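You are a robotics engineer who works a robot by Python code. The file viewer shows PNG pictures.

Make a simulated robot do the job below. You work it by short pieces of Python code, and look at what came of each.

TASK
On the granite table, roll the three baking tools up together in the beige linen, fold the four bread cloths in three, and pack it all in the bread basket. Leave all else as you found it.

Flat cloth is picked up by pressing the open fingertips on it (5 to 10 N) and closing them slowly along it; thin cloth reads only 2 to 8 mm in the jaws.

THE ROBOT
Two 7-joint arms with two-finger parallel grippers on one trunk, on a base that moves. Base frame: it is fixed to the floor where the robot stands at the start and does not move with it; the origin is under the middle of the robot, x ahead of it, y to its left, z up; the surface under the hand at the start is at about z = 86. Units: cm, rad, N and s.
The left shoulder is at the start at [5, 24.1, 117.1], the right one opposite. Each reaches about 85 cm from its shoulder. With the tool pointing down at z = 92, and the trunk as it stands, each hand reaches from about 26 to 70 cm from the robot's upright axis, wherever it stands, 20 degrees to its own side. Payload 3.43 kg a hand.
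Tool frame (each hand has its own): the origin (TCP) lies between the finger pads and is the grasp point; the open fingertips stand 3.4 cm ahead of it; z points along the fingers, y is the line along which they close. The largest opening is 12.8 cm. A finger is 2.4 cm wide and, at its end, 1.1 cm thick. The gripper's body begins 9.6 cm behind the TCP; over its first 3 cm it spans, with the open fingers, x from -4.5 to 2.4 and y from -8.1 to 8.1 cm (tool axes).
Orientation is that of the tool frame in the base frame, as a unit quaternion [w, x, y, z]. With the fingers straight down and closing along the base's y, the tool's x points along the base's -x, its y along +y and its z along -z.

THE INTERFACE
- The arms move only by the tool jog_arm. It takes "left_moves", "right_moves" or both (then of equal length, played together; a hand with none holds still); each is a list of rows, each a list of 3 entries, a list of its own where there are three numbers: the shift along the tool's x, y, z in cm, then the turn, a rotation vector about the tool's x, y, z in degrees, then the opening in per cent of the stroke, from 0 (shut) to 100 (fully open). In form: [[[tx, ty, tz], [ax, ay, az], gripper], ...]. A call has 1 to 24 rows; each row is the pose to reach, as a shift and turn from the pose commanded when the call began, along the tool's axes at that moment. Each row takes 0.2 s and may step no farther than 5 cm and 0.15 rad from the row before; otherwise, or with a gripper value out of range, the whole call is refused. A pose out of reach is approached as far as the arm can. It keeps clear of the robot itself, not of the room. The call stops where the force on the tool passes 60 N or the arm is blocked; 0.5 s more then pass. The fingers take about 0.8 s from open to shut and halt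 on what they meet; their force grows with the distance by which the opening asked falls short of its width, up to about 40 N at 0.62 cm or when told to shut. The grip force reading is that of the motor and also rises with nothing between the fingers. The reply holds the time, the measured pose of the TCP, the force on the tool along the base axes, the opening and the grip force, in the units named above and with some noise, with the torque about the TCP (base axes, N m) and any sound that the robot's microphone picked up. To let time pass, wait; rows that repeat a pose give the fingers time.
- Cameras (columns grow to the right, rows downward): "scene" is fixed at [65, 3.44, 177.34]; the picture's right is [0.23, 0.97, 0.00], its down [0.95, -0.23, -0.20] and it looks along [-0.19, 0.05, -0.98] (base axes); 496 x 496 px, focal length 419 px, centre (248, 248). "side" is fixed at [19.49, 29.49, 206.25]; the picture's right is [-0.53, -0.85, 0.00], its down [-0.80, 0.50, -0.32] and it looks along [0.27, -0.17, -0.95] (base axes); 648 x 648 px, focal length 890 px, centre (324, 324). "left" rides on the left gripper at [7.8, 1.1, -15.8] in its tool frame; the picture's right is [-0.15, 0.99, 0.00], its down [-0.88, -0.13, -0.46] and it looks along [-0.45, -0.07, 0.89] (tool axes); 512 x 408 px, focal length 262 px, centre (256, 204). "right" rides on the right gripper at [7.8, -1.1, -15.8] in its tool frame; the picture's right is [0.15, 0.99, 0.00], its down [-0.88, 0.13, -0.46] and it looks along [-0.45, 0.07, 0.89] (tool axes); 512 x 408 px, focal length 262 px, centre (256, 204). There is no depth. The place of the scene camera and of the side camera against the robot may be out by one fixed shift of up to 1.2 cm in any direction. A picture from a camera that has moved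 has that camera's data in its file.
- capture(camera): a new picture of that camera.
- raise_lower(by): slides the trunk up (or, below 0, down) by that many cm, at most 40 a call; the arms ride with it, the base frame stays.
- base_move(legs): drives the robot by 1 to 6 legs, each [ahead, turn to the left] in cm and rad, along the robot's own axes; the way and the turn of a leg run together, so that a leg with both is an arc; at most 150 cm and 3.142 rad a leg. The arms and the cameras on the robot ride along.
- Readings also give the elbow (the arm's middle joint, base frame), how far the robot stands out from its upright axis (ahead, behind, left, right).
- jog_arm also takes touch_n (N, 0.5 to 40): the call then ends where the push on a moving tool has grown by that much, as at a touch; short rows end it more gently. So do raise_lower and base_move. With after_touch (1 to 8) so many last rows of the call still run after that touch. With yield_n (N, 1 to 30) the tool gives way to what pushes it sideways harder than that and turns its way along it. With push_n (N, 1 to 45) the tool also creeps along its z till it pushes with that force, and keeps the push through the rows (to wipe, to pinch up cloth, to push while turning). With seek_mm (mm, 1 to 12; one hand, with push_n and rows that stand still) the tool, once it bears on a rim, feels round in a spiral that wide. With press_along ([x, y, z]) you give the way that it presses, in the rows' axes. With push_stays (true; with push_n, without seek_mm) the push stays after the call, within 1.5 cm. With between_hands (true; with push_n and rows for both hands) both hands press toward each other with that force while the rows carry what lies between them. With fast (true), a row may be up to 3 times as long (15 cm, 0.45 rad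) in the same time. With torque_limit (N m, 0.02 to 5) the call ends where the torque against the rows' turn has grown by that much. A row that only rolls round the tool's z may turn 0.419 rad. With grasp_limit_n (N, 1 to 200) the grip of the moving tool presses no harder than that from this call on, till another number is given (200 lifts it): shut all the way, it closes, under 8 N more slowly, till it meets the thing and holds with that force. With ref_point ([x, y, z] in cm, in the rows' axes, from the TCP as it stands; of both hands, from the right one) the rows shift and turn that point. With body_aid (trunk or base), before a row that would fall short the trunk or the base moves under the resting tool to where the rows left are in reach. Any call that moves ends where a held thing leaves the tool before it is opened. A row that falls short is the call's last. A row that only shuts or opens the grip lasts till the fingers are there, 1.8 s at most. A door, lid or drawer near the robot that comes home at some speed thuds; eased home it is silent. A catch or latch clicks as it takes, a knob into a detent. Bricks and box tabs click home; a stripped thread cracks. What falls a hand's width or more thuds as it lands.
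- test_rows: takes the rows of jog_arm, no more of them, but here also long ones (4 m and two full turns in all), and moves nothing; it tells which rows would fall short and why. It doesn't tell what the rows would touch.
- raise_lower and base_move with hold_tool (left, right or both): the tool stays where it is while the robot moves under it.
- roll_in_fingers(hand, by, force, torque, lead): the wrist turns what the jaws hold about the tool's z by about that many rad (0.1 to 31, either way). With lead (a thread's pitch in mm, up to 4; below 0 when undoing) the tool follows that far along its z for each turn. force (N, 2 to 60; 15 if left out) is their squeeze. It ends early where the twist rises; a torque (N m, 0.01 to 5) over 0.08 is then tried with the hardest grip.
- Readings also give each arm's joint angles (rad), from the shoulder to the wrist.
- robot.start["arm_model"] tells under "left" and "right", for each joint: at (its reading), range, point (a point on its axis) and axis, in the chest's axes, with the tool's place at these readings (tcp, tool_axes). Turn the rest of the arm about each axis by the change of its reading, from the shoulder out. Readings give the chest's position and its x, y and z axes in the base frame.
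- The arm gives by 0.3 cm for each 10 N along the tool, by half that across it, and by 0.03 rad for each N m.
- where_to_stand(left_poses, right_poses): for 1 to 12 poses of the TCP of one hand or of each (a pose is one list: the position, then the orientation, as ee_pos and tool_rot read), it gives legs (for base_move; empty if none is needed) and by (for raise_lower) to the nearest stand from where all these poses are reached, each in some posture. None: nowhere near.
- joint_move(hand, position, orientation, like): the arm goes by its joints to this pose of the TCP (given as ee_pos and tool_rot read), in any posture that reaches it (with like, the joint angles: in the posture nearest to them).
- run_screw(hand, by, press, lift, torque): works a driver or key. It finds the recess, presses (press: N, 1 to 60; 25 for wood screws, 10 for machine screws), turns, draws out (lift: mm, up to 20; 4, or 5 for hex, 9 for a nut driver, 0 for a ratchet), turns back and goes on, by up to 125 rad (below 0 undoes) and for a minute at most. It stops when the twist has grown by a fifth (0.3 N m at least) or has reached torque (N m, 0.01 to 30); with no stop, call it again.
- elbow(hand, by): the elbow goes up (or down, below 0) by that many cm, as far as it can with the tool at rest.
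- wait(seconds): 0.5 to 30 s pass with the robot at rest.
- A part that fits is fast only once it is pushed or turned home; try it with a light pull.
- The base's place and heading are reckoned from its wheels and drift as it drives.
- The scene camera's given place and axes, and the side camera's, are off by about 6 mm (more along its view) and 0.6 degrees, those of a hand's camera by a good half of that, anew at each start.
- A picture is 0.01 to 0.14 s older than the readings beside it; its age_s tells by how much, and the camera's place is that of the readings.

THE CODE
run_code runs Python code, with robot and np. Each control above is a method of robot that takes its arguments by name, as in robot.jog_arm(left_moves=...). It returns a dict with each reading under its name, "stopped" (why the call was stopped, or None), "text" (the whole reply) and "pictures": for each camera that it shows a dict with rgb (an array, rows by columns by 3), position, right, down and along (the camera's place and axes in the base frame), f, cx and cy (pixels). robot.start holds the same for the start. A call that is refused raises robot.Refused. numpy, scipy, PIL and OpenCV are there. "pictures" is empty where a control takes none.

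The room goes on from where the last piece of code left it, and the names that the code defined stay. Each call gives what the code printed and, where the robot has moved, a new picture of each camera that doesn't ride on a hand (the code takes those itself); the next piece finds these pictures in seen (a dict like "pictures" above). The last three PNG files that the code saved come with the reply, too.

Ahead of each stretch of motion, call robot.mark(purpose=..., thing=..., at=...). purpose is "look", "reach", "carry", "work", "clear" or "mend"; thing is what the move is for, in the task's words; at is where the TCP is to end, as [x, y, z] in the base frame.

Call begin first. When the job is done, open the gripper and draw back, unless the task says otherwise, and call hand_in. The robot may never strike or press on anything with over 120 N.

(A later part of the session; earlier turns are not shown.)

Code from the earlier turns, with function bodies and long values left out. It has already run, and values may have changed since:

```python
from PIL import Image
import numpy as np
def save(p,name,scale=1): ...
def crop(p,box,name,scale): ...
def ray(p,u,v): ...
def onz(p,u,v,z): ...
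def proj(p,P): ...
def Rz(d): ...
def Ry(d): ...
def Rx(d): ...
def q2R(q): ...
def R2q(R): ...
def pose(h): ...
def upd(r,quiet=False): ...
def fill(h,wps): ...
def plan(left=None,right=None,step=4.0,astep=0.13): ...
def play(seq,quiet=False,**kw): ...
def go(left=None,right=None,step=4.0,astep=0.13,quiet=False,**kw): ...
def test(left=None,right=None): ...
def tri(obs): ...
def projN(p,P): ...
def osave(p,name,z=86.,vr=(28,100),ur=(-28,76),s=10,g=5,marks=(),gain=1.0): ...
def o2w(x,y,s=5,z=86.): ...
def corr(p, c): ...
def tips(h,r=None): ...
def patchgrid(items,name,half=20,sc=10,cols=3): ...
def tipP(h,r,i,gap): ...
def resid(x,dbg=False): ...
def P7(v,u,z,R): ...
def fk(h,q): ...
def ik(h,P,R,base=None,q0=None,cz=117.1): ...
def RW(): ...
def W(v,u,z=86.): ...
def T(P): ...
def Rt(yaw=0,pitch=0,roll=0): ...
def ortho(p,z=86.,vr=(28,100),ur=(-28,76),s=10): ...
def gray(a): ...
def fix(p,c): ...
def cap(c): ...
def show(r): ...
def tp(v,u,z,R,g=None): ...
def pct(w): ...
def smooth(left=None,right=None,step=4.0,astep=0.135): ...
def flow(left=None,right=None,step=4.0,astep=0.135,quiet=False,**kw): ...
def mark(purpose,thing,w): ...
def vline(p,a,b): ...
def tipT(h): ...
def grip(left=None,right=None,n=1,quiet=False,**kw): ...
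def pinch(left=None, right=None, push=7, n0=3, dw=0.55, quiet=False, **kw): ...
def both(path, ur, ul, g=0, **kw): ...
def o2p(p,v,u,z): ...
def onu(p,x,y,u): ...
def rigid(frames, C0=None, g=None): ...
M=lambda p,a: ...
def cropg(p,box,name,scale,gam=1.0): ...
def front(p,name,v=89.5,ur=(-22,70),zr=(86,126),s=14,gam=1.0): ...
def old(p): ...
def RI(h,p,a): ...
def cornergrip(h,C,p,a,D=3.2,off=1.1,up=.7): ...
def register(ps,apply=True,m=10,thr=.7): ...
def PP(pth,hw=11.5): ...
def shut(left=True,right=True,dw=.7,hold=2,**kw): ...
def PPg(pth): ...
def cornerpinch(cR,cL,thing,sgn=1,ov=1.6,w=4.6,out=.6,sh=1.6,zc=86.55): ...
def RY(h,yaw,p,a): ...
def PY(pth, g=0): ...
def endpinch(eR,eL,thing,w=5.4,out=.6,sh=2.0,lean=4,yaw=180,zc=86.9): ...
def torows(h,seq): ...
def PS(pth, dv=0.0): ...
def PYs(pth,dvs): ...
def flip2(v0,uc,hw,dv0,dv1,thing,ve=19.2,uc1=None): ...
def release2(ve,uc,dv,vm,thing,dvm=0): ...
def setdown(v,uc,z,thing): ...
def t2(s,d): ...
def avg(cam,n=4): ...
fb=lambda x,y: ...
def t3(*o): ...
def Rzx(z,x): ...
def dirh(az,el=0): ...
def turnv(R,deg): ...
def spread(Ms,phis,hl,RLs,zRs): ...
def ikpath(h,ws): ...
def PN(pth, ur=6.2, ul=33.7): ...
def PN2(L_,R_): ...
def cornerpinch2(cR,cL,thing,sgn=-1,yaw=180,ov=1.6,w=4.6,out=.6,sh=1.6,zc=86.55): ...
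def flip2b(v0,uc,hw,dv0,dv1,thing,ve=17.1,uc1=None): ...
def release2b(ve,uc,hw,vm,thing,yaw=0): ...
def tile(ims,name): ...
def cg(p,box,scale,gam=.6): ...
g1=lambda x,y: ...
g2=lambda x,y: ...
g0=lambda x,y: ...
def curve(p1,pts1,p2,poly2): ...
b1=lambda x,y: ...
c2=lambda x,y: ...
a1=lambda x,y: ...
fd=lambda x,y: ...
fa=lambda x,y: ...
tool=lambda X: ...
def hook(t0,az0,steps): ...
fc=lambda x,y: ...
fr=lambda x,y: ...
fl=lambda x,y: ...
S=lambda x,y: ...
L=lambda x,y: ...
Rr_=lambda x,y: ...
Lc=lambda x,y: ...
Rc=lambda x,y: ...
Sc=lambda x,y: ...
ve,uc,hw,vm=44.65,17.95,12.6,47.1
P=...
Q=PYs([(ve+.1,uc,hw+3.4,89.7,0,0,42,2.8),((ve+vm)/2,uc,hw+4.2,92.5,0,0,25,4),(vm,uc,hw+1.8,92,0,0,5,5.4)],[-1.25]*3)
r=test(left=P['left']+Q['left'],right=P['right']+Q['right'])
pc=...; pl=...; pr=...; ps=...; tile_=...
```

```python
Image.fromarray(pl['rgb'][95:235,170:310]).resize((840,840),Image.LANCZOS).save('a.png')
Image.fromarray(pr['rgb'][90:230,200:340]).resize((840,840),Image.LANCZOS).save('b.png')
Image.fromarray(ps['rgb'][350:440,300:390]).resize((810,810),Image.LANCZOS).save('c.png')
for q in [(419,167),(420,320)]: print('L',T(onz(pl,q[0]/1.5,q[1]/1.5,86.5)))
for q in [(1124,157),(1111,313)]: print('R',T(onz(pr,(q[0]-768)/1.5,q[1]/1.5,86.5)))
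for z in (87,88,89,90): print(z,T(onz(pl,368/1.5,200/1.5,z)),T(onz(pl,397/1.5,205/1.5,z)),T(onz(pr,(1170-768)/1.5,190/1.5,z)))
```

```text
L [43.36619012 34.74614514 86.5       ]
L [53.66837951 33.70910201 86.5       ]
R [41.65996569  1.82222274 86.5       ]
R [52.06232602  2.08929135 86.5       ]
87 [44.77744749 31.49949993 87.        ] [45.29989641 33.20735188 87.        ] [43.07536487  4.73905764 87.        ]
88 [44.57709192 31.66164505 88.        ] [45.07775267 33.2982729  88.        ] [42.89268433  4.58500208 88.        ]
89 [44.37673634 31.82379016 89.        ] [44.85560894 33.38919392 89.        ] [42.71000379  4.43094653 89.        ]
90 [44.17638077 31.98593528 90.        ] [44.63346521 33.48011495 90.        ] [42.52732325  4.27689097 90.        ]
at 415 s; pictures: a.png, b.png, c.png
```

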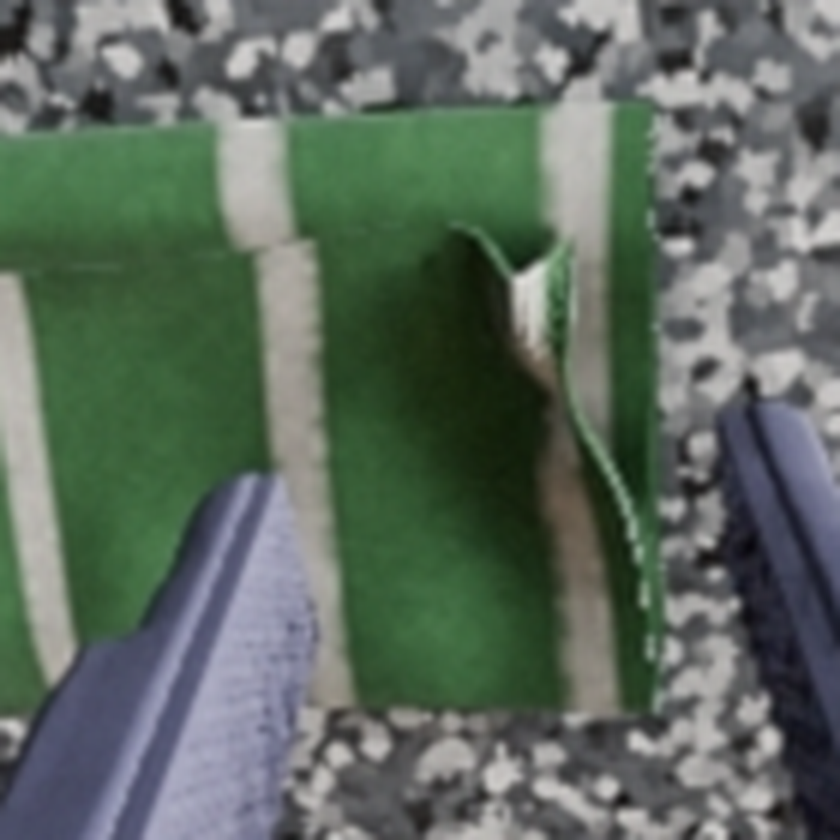

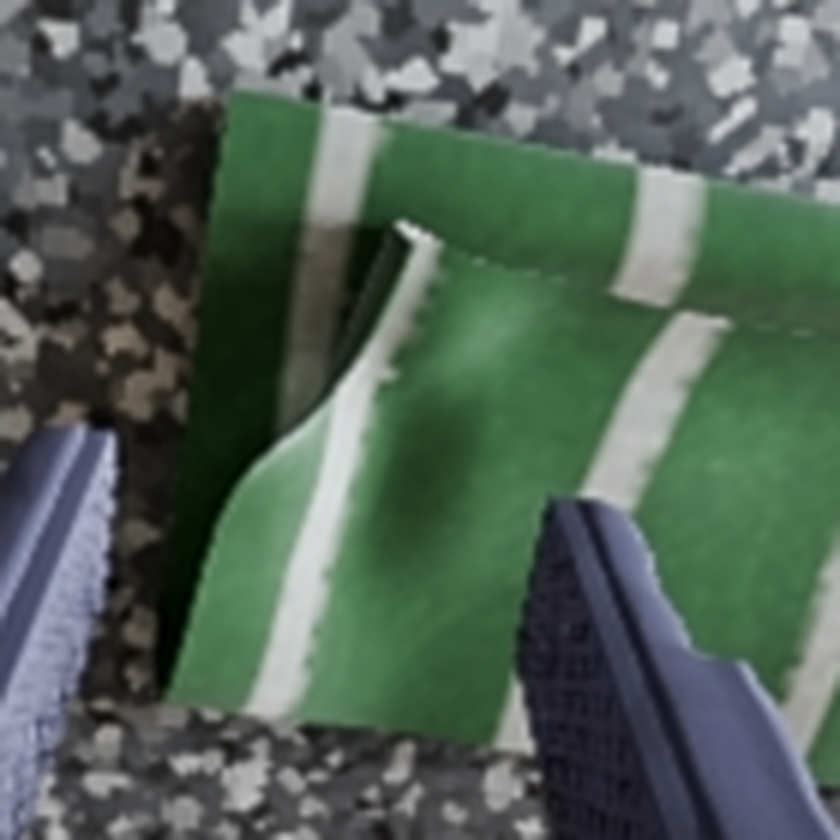

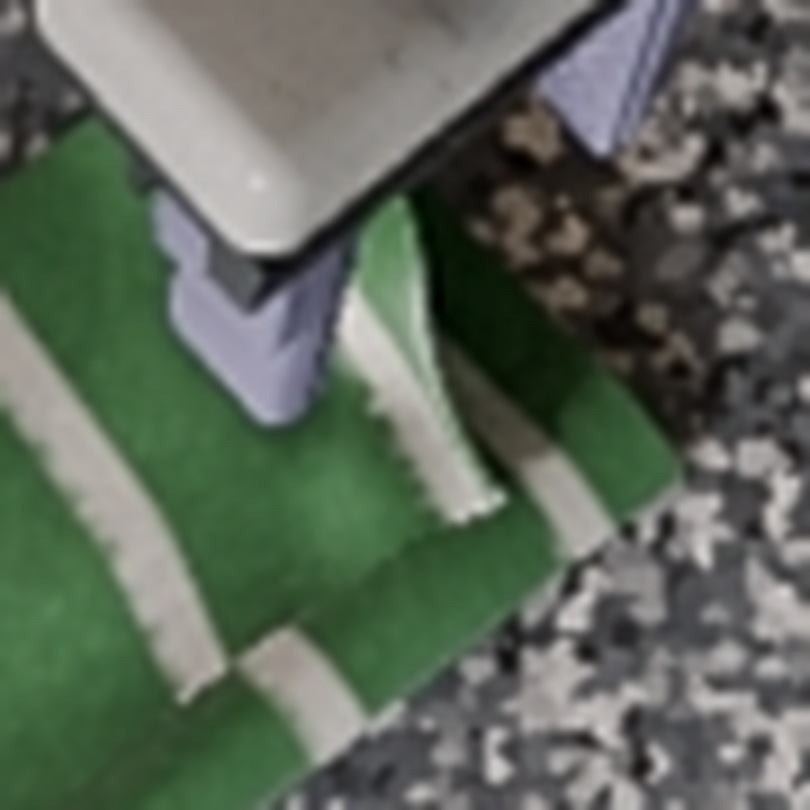

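```python
osave(ps,'a.png',89.5,s=22,vr=(66,94),ur=(-4,40),gain=1.3); osave(pc,'b.png',89.5,s=22,vr=(66,94),ur=(-4,40),gain=1.3)
```

```text
at 415 s; pictures: a.png, b.png
```

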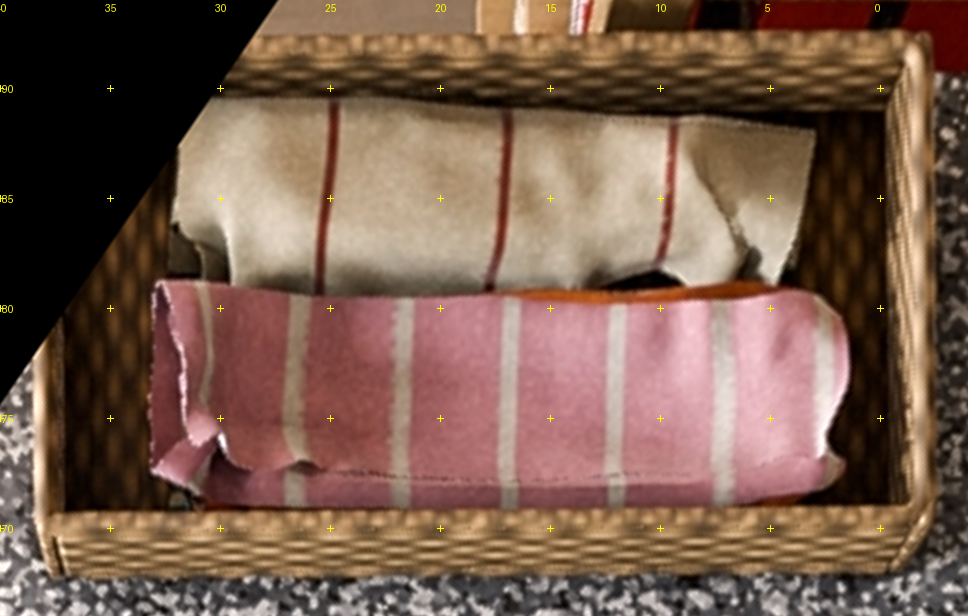

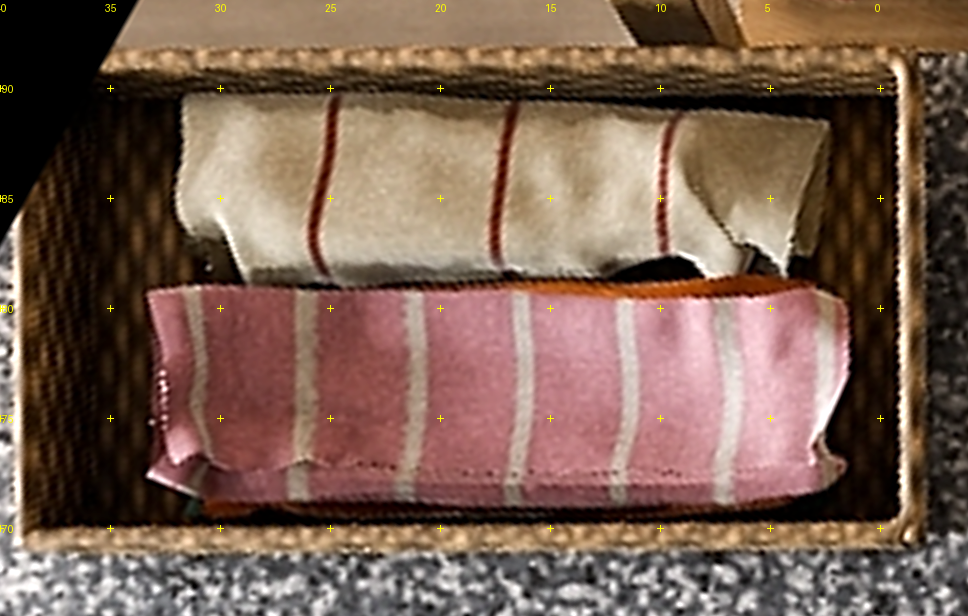

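```python
r=endpinch((46.7,1.95),(48.2,34.2),'green bread cloth',yaw=0)
pl,pr=avg('left'),avg('right')
tile_=Image.new('RGB',(1024,408)); tile_.paste(Image.fromarray(pl['rgb']),(0,0)); tile_.paste(Image.fromarray(pr['rgb']),(512,0)); tile_.resize((1536,612),Image.LANCZOS).save('a.png')
print(tipT('left'),tipT('right'))
```

```text
t=419.0 stopped=None chest=[ 12.5  23.4 123. ]
 left: vuz=[48.27 30.19 89.83] tip=[48.27 29.94 86.44] z=[ 0.   -0.07 -1.  ] y=[ 0.01  1.   -0.07] F=[ 0.4  3.2 10.6] w=0.35 gf=39.5 j=[1.5, 0.52, -1.82, 2.02, -1.75, 1.27, -1.61] el=[ 46.  61. 120.]
 right: vuz=[46.69  5.93 89.58] tip=[46.69  6.16 86.19] z=[-0.    0.07 -1.  ] y=[0.01 1.   0.07] F=[ 1.8 -3.1  9. ] w=0.61 gf=10.8 j=[1.34, 0.9, -1.68, 2.2, -1.84, 1.36, -1.82] el=[ 38. -24. 118.]
  >> left joints allow a turn about the tool's z of: [1.396, -4.712] | right joints allow a turn about the tool's z of: [4.887, -1.222]
[48.2723905  29.94109054 86.4394112 ] [46.68540099  6.16494566 86.18838392]
at 419 s; pictures: scene, side, a.png
```

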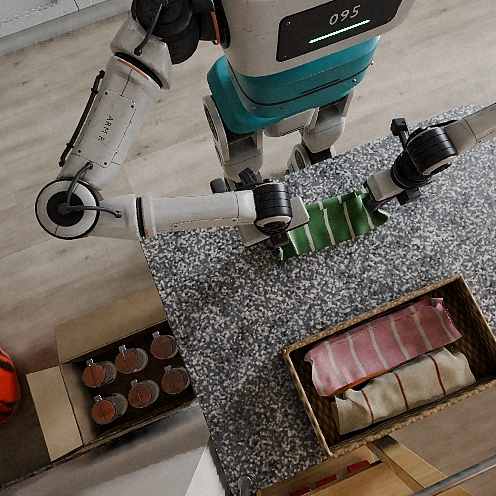

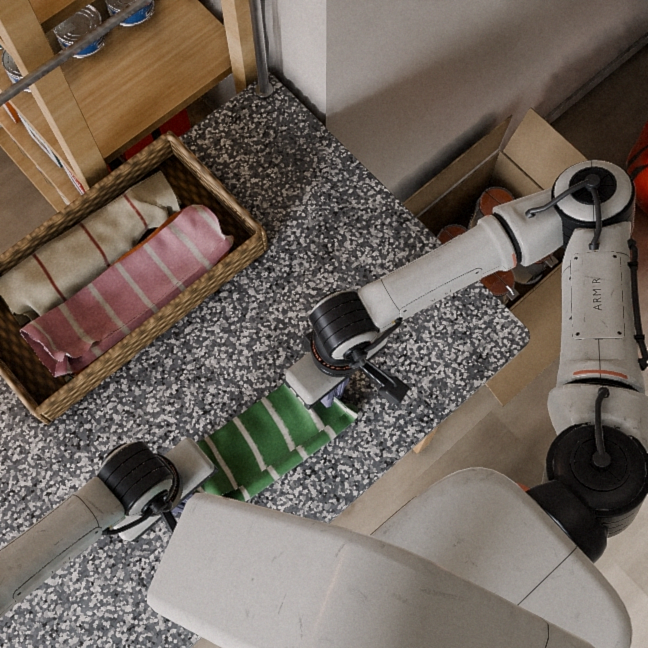

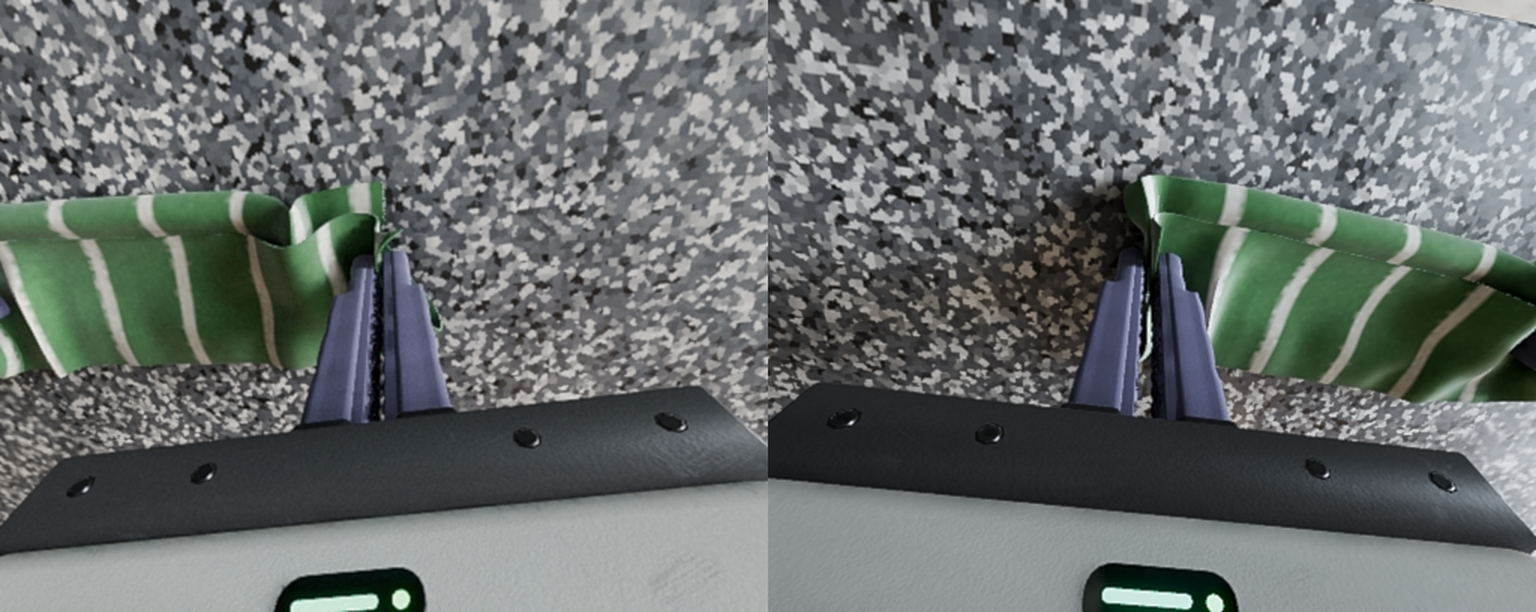

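```python
P=PYs([(47.5,18.05,12.0,88.4,0,0,6),(49.5,18.1,12.3,93,0,2,12)],[-1.5,-1.0])
mark('carry','green bread cloth',PY([(75.9,18,12.5,91,0,6,8)])['right'][-1])
r=flow(**P,step=[1.2,2],astep=.14)
pl,pr,ps,pc=avg('left'),avg('right'),avg('side'),avg('scene')
tile_=Image.new('RGB',(1024,408)); tile_.paste(Image.fromarray(pl['rgb']),(0,0)); tile_.paste(Image.fromarray(pr['rgb']),(512,0)); tile_.resize((1536,612),Image.LANCZOS).save('a.png')
osave(ps,'b.png',92,s=22,vr=(38,66),ur=(-3,40),gain=1.3); osave(pc,'c.png',92,s=22,vr=(38,66),ur=(-3,40),gain=1.3)
```

```text
t=420.5 stopped=None chest=[ 12.6  23.4 123. ]
 left: vuz=[49.8  31.14 95.88] tip=[49.9  30.45 92.55] z=[ 0.03 -0.2  -0.98] y=[ 0.    0.98 -0.2 ] F=[ 0.3 -0.7 -0.9] w=0.2 gf=40.1 j=[1.57, 0.67, -1.71, 2.11, -1.65, 1.24, -1.7] el=[ 43.  65. 123.]
 right: vuz=[48.9   5.07 95.96] tip=[49.02  5.78 92.64] z=[ 0.03  0.21 -0.98] y=[-0.01  0.98  0.21] F=[ 1.2 -1.2 -0.7] w=0.55 gf=8.8 j=[1.42, 1.05, -1.55, 2.22, -1.64, 1.32, -1.99] el=[ 34. -27. 120.]
  >> left joints allow a turn about the tool's z of: [1.222, -4.712] | right joints allow a turn about the tool's z of: [4.887, -0.873]
at 421 s; pictures: scene, side, a.png, b.png, c.png
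```

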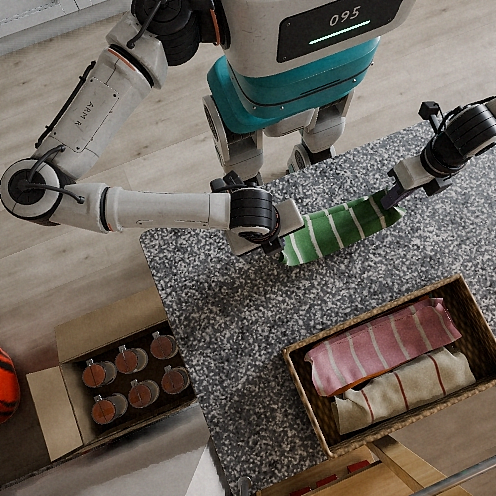

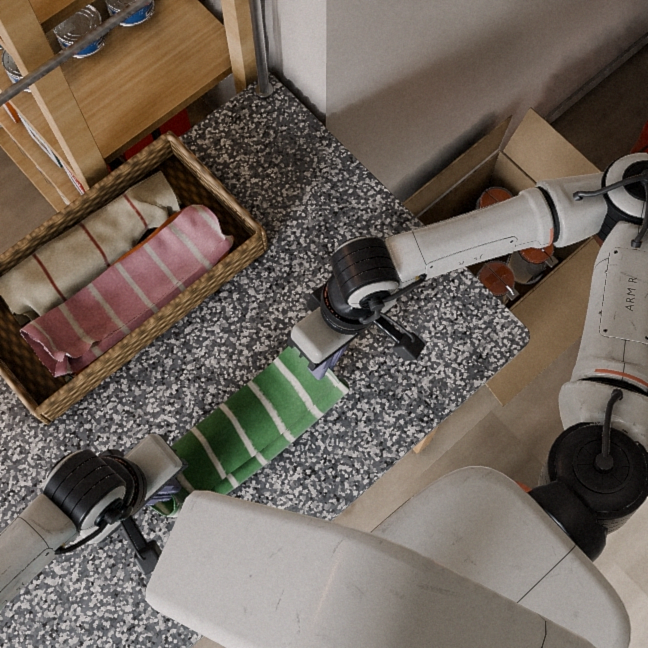

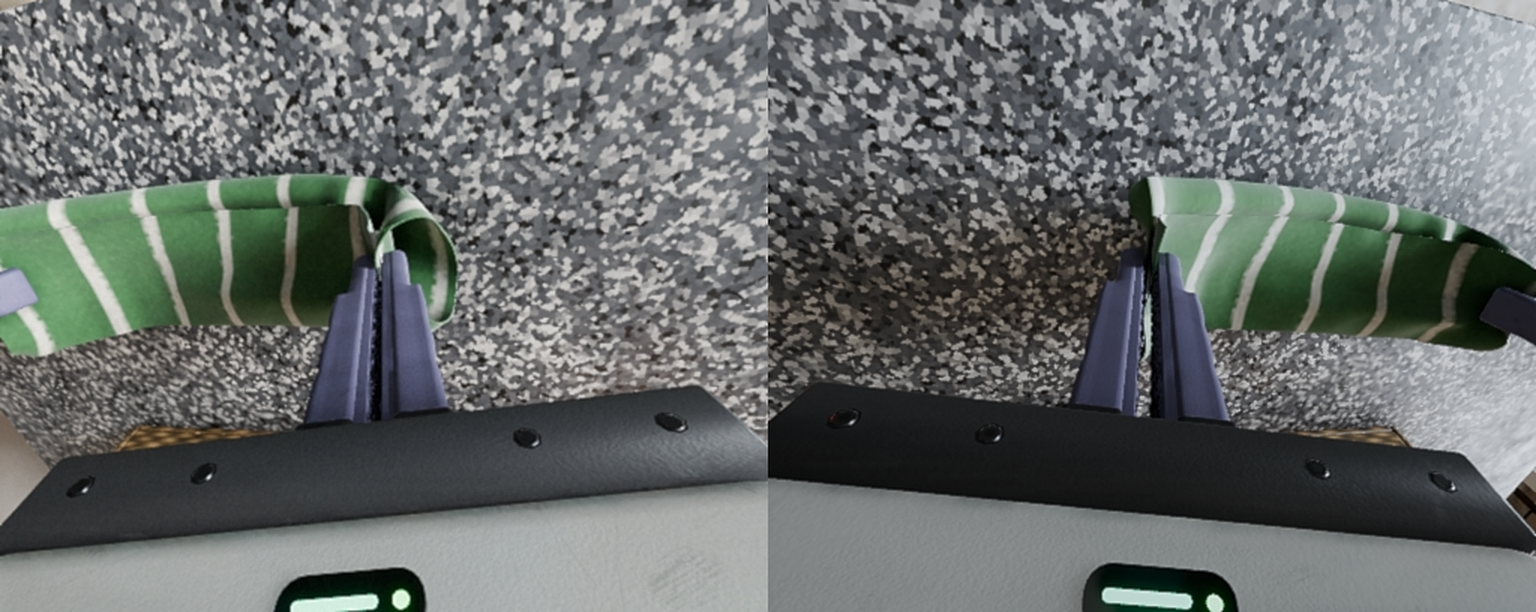

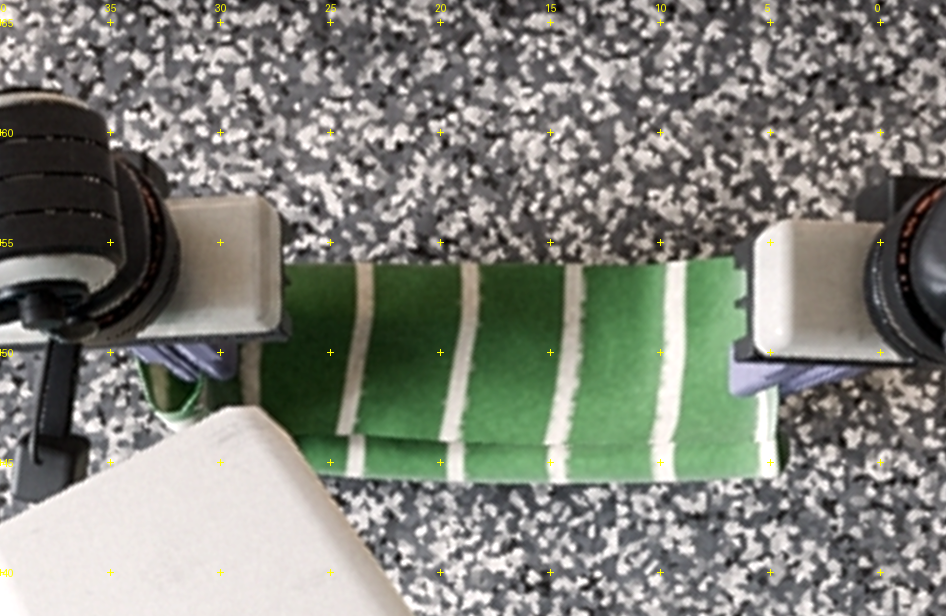

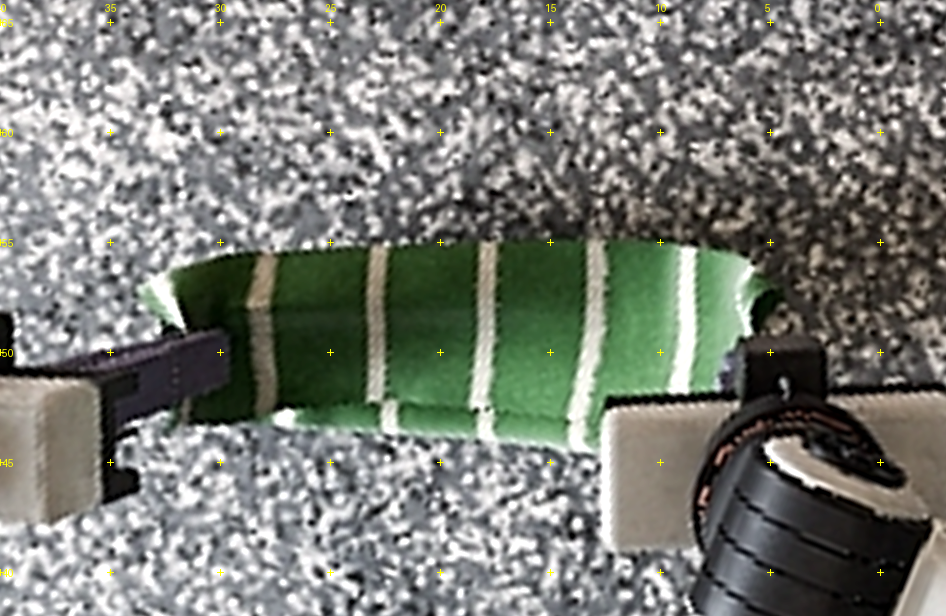

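```python
P=PYs([(54,18.2,12.55,97.2,0,3,12),(61,18.3,12.65,99.4,0,4,12),(72.5,18.4,12.7,99.4,0,7,11),(75.7,18.45,12.7,97,0,6,11),(75.8,18.45,12.75,94.2,0,6,10)],[-.7,-.4,-.2,-.2,-.2])
r=test(**P)
if 'every row' in r['text']:
    r=flow(**P,step=[2.2,2.8,2.8,2,1.3],astep=.14)
    pl,pr,ps,pc=avg('left'),avg('right'),avg('side'),avg('scene')
    tile_=Image.new('RGB',(1024,408)); tile_.paste(Image.fromarray(pl['rgb']),(0,0)); tile_.paste(Image.fromarray(pr['rgb']),(512,0)); tile_.resize((1536,612),Image.LANCZOS).save('a.png')
    osave(ps,'b.png',91.5,s=22,vr=(66,94),ur=(-4,40),gain=1.3); osave(pc,'c.png',91.5,s=22,vr=(66,94),ur=(-4,40),gain=1.3)
```

```text
every row is in reach
t=423.8 stopped=None chest=[ 12.6  23.4 123. ]
 left: vuz=[75.57 31.78 97.53] tip=[75.93 31.19 94.2 ] z=[ 0.11 -0.17 -0.98] y=[ 0.01  0.98 -0.17] F=[ 1.3 -0.2  2.4] w=0.2 gf=40.1 j=[1.55, 0.24, -1.62, 0.9, -1.48, 1.32, -2.49] el=[ 48.  53. 122.]
 right: vuz=[75.35  5.12 97.46] tip=[75.71  5.71 94.13] z=[ 0.11  0.17 -0.98] y=[-0.02  0.98  0.17] F=[-1.5 -0.3 -1.3] w=0.55 gf=8.7 j=[1.49, 0.46, -1.49, 1.0, -1.56, 1.39, -2.62] el=[ 46. -13. 121.]
  >> left joints allow a turn about the tool's z of: [0.349, -5.585] | right joints allow a turn about the tool's z of: [5.585, -0.349]
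at 424 s; pictures: scene, side, a.png, b.png, c.png
```

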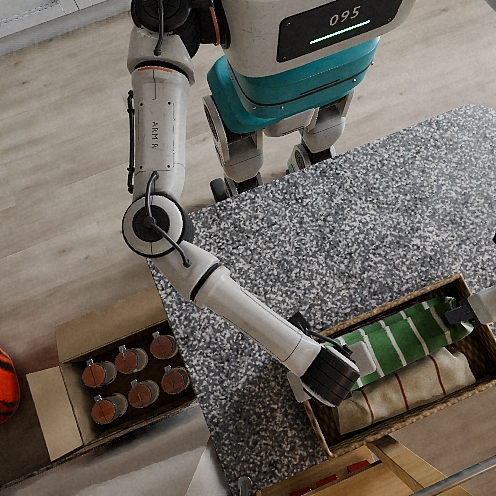

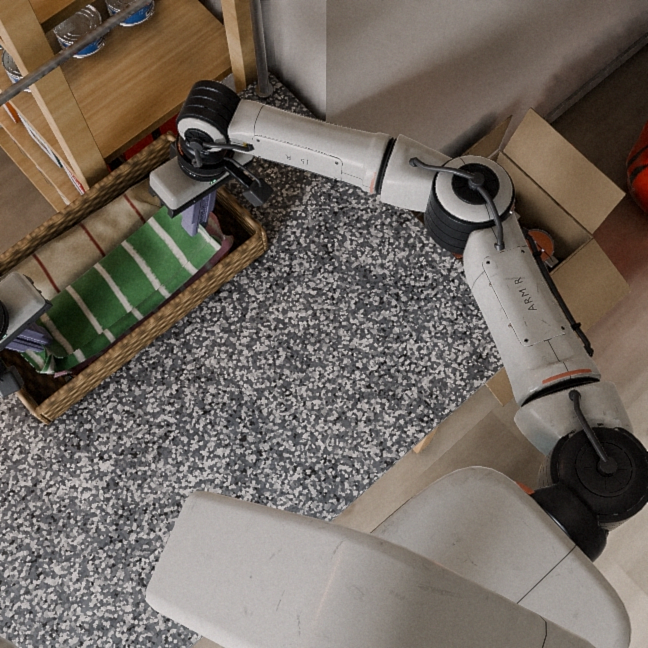

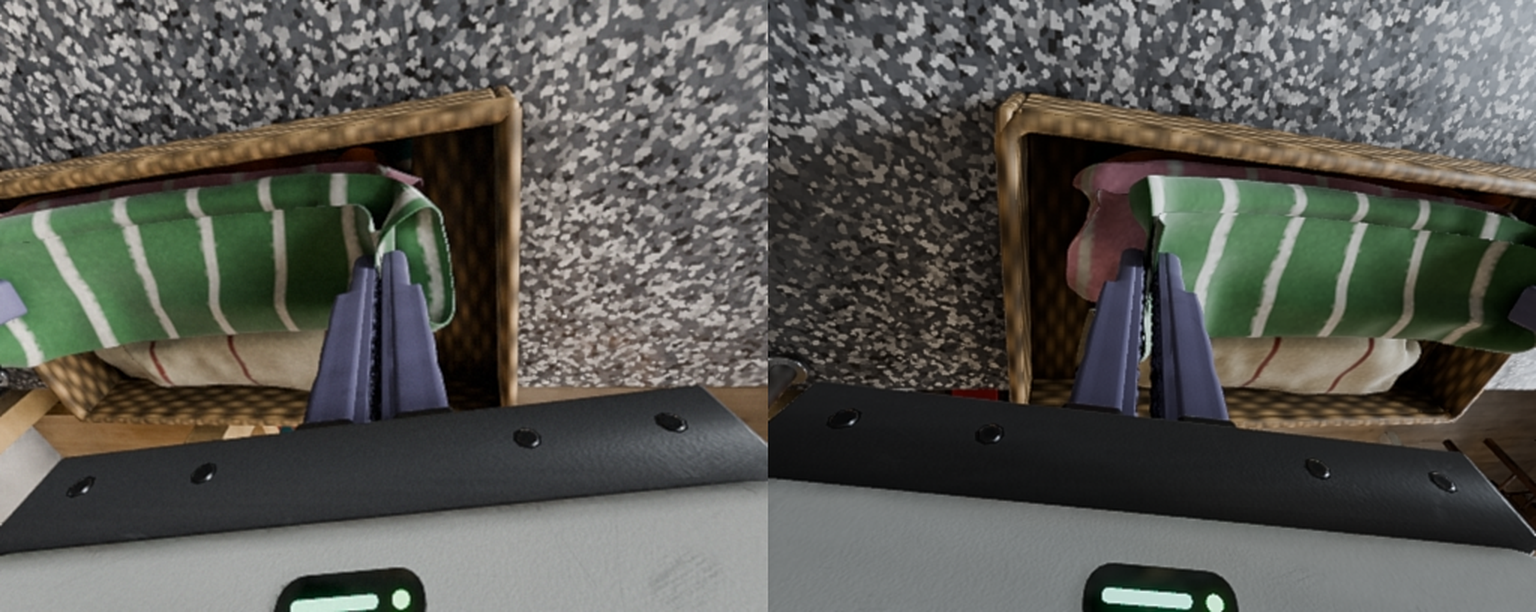

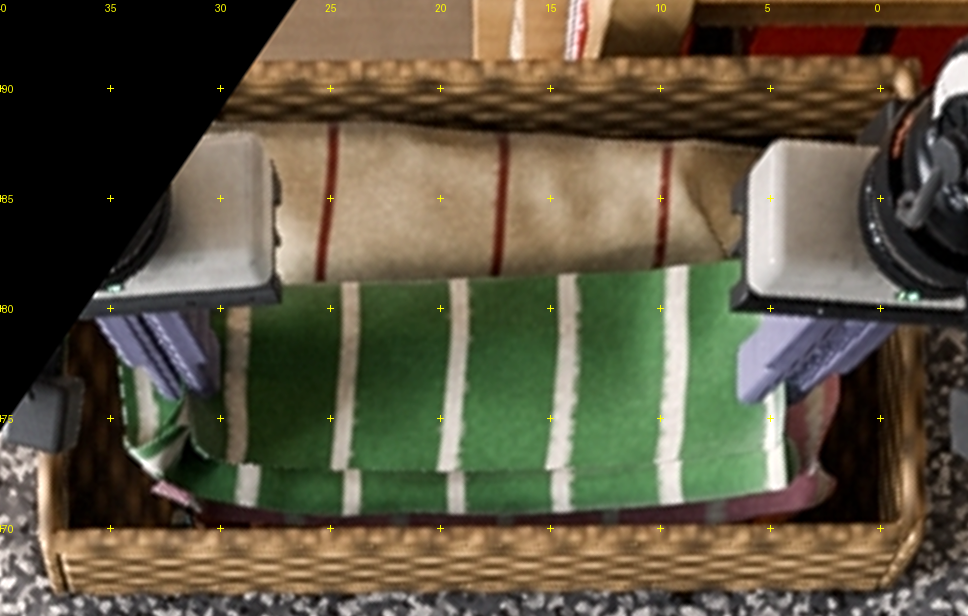

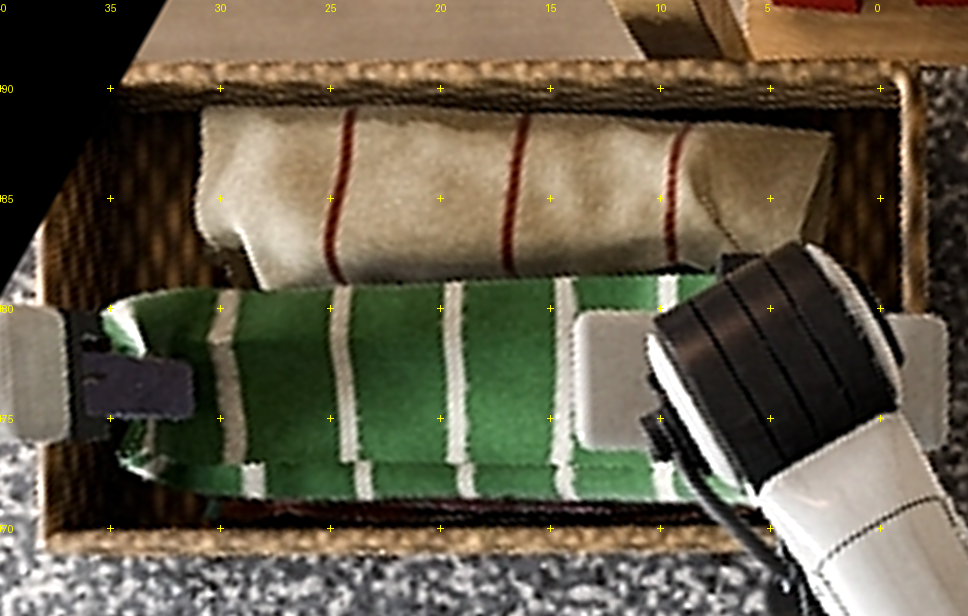

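```python
RLf=lambda a:RY('left',0,6,a); RRt=lambda a:RY('right',0,6,a)
D={'left':[tp(75.85,31.15,92.7,RLf(10),0),tp(75.8,31.25,91.6,RLf(10),0)],'right':[tp(75.55,5.5,92.3,RRt(10),0),tp(75.5,5.3,90.9,RRt(10),0)]}
flow(**D,step=1.0,quiet=True)
P={'left':[tp(75.8,31.4,91.6,RLf(10),pct(1.4)),tp(75.8,31.7,91.6,RLf(10),pct(1.8)),tp(75.8,32.1,91.6,RLf(9),pct(1.8)),tp(75.8,32.8,91.6,RLf(8),pct(1.8)),tp(75.8,33.4,91.8,RLf(7),pct(1.8)),tp(75.8,33.7,92.5,RLf(6),pct(1.9))],
   'right':[tp(75.5,5.1,90.9,RRt(10),pct(1.5)),tp(75.5,4.8,90.9,RRt(10),pct(1.9)),tp(75.5,4.2,90.9,RRt(9),pct(1.9)),tp(75.5,3.4,90.9,RRt(8),pct(1.9)),tp(75.5,2.7,91.1,RRt(7),pct(1.9)),tp(75.5,2.4,92,RRt(6),pct(2.0))]}
Q={'left':[tp(75.6,33.9,95,RLf(5),pct(3)),tp(74.5,34.2,100,RLf(3),pct(4))],'right':[tp(75.3,2.2,94.7,RRt(5),pct(3)),tp(74.3,1.9,100,RRt(3),pct(4))]}
mark('clear','green bread cloth',Q['right'][-1]); play(P,quiet=True); r=flow(**Q,step=[1.5,2.5])
pl,pr,ps,pc=avg('left'),avg('right'),avg('side'),avg('scene')
tile_=Image.new('RGB',(1024,408)); tile_.paste(Image.fromarray(pl['rgb']),(0,0)); tile_.paste(Image.fromarray(pr['rgb']),(512,0)); tile_.resize((1536,612),Image.LANCZOS).save('a.png')
osave(ps,'b.png',90.5,s=22,vr=(66,94),ur=(-4,40),gain=1.3); osave(pc,'c.png',90.5,s=22,vr=(66,94),ur=(-4,40),gain=1.3)
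```

```text
t=428.2 stopped=None chest=[ 12.7  23.4 123. ]
 left: vuz=[ 74.18  34.34 103.42] tip=[ 74.52  34.15 100.04] z=[ 0.1  -0.05 -0.99] y=[ 0.01  1.   -0.05] F=[-1.3  0.2 -1.7] w=4.0 gf=0.0 j=[1.68, 0.28, -1.64, 1.0, -1.49, 1.48, -2.42] el=[ 48.  54. 126.]
 right: vuz=[ 73.97   1.72 103.4 ] tip=[ 74.34   1.92 100.03] z=[ 0.11  0.06 -0.99] y=[-0.    1.    0.06] F=[ 0.6 -0.7 -1.4] w=3.94 gf=0.0 j=[1.61, 0.52, -1.51, 1.1, -1.59, 1.54, -2.56] el=[ 45. -14. 124.]
  >> left joints allow a turn about the tool's z of: [0.524, -5.411] | right joints allow a turn about the tool's z of: [5.585, -0.349]
at 428 s; pictures: scene, side, a.png, b.png, c.png
```

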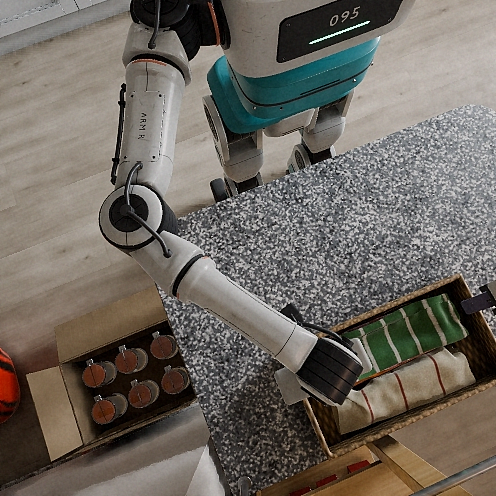

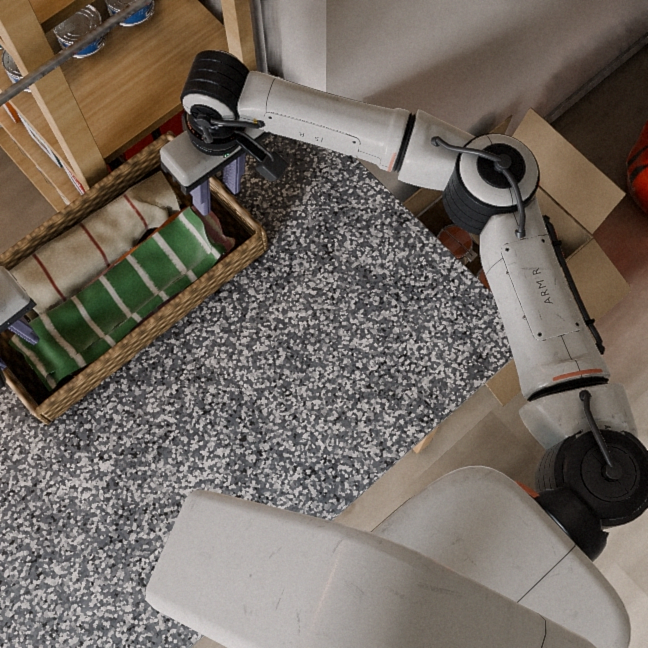

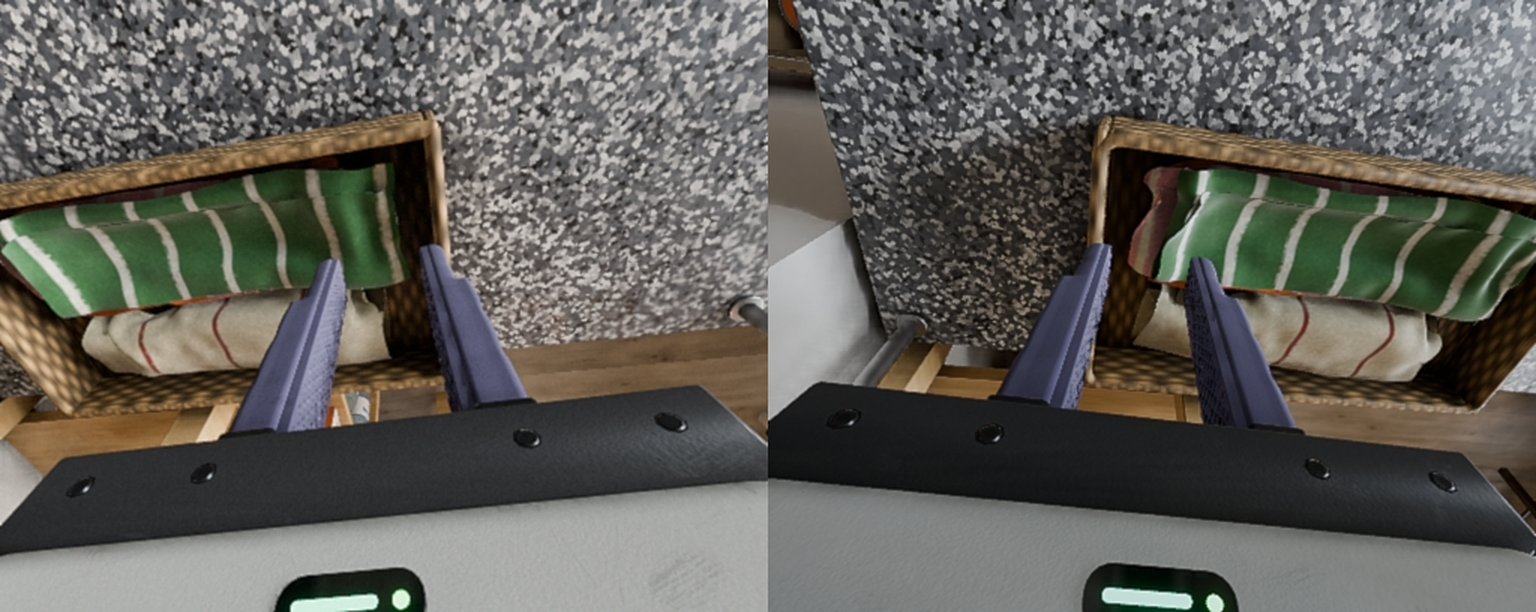

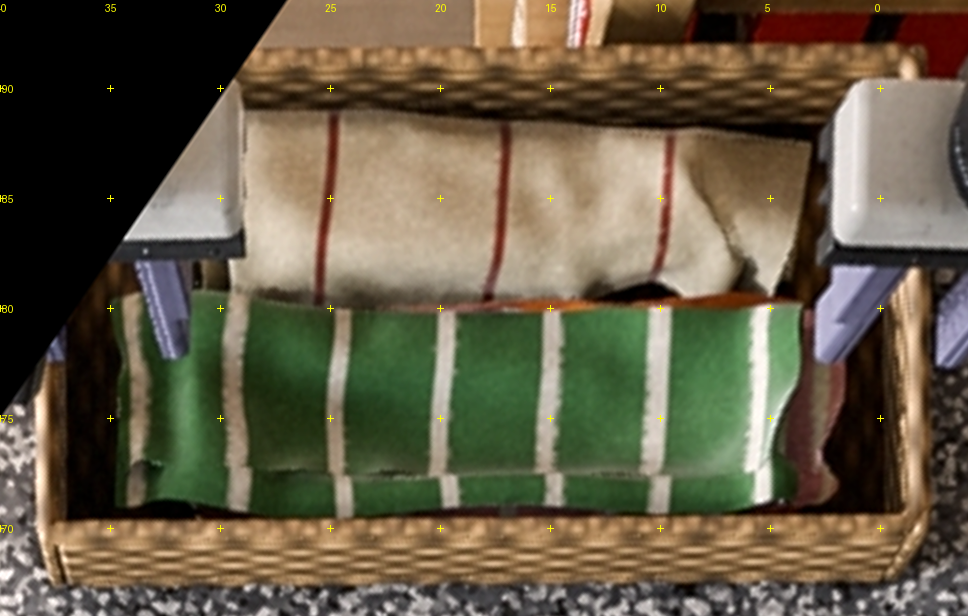

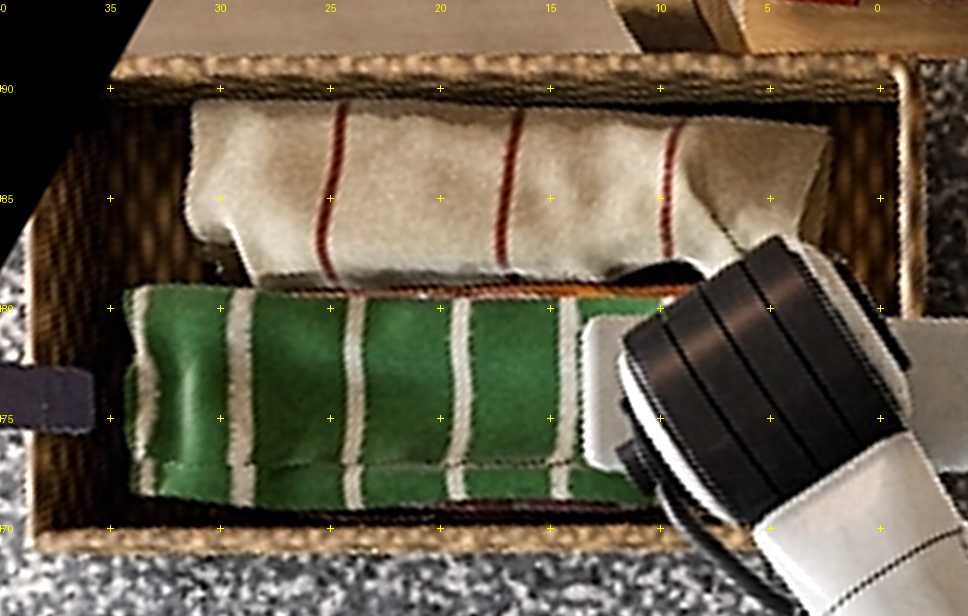

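```python
pl,pr,pc=avg('left',8),avg('right',8),avg('scene',8)
g=lambda a:np.clip(255*(a/255.)**.7,0,255).astype(np.uint8)
Image.fromarray(g(pl['rgb'][70:290,0:310])).resize((1240,880),Image.LANCZOS).save('a.png')
Image.fromarray(g(pr['rgb'][70:290,202:512])).resize((1240,880),Image.LANCZOS).save('b.png')
Image.fromarray(g(pc['rgb'][270:460,280:496])).resize((1080,950),Image.LANCZOS).save('c.png')
```

```text
at 428 s; pictures: a.png, b.png, c.png
```

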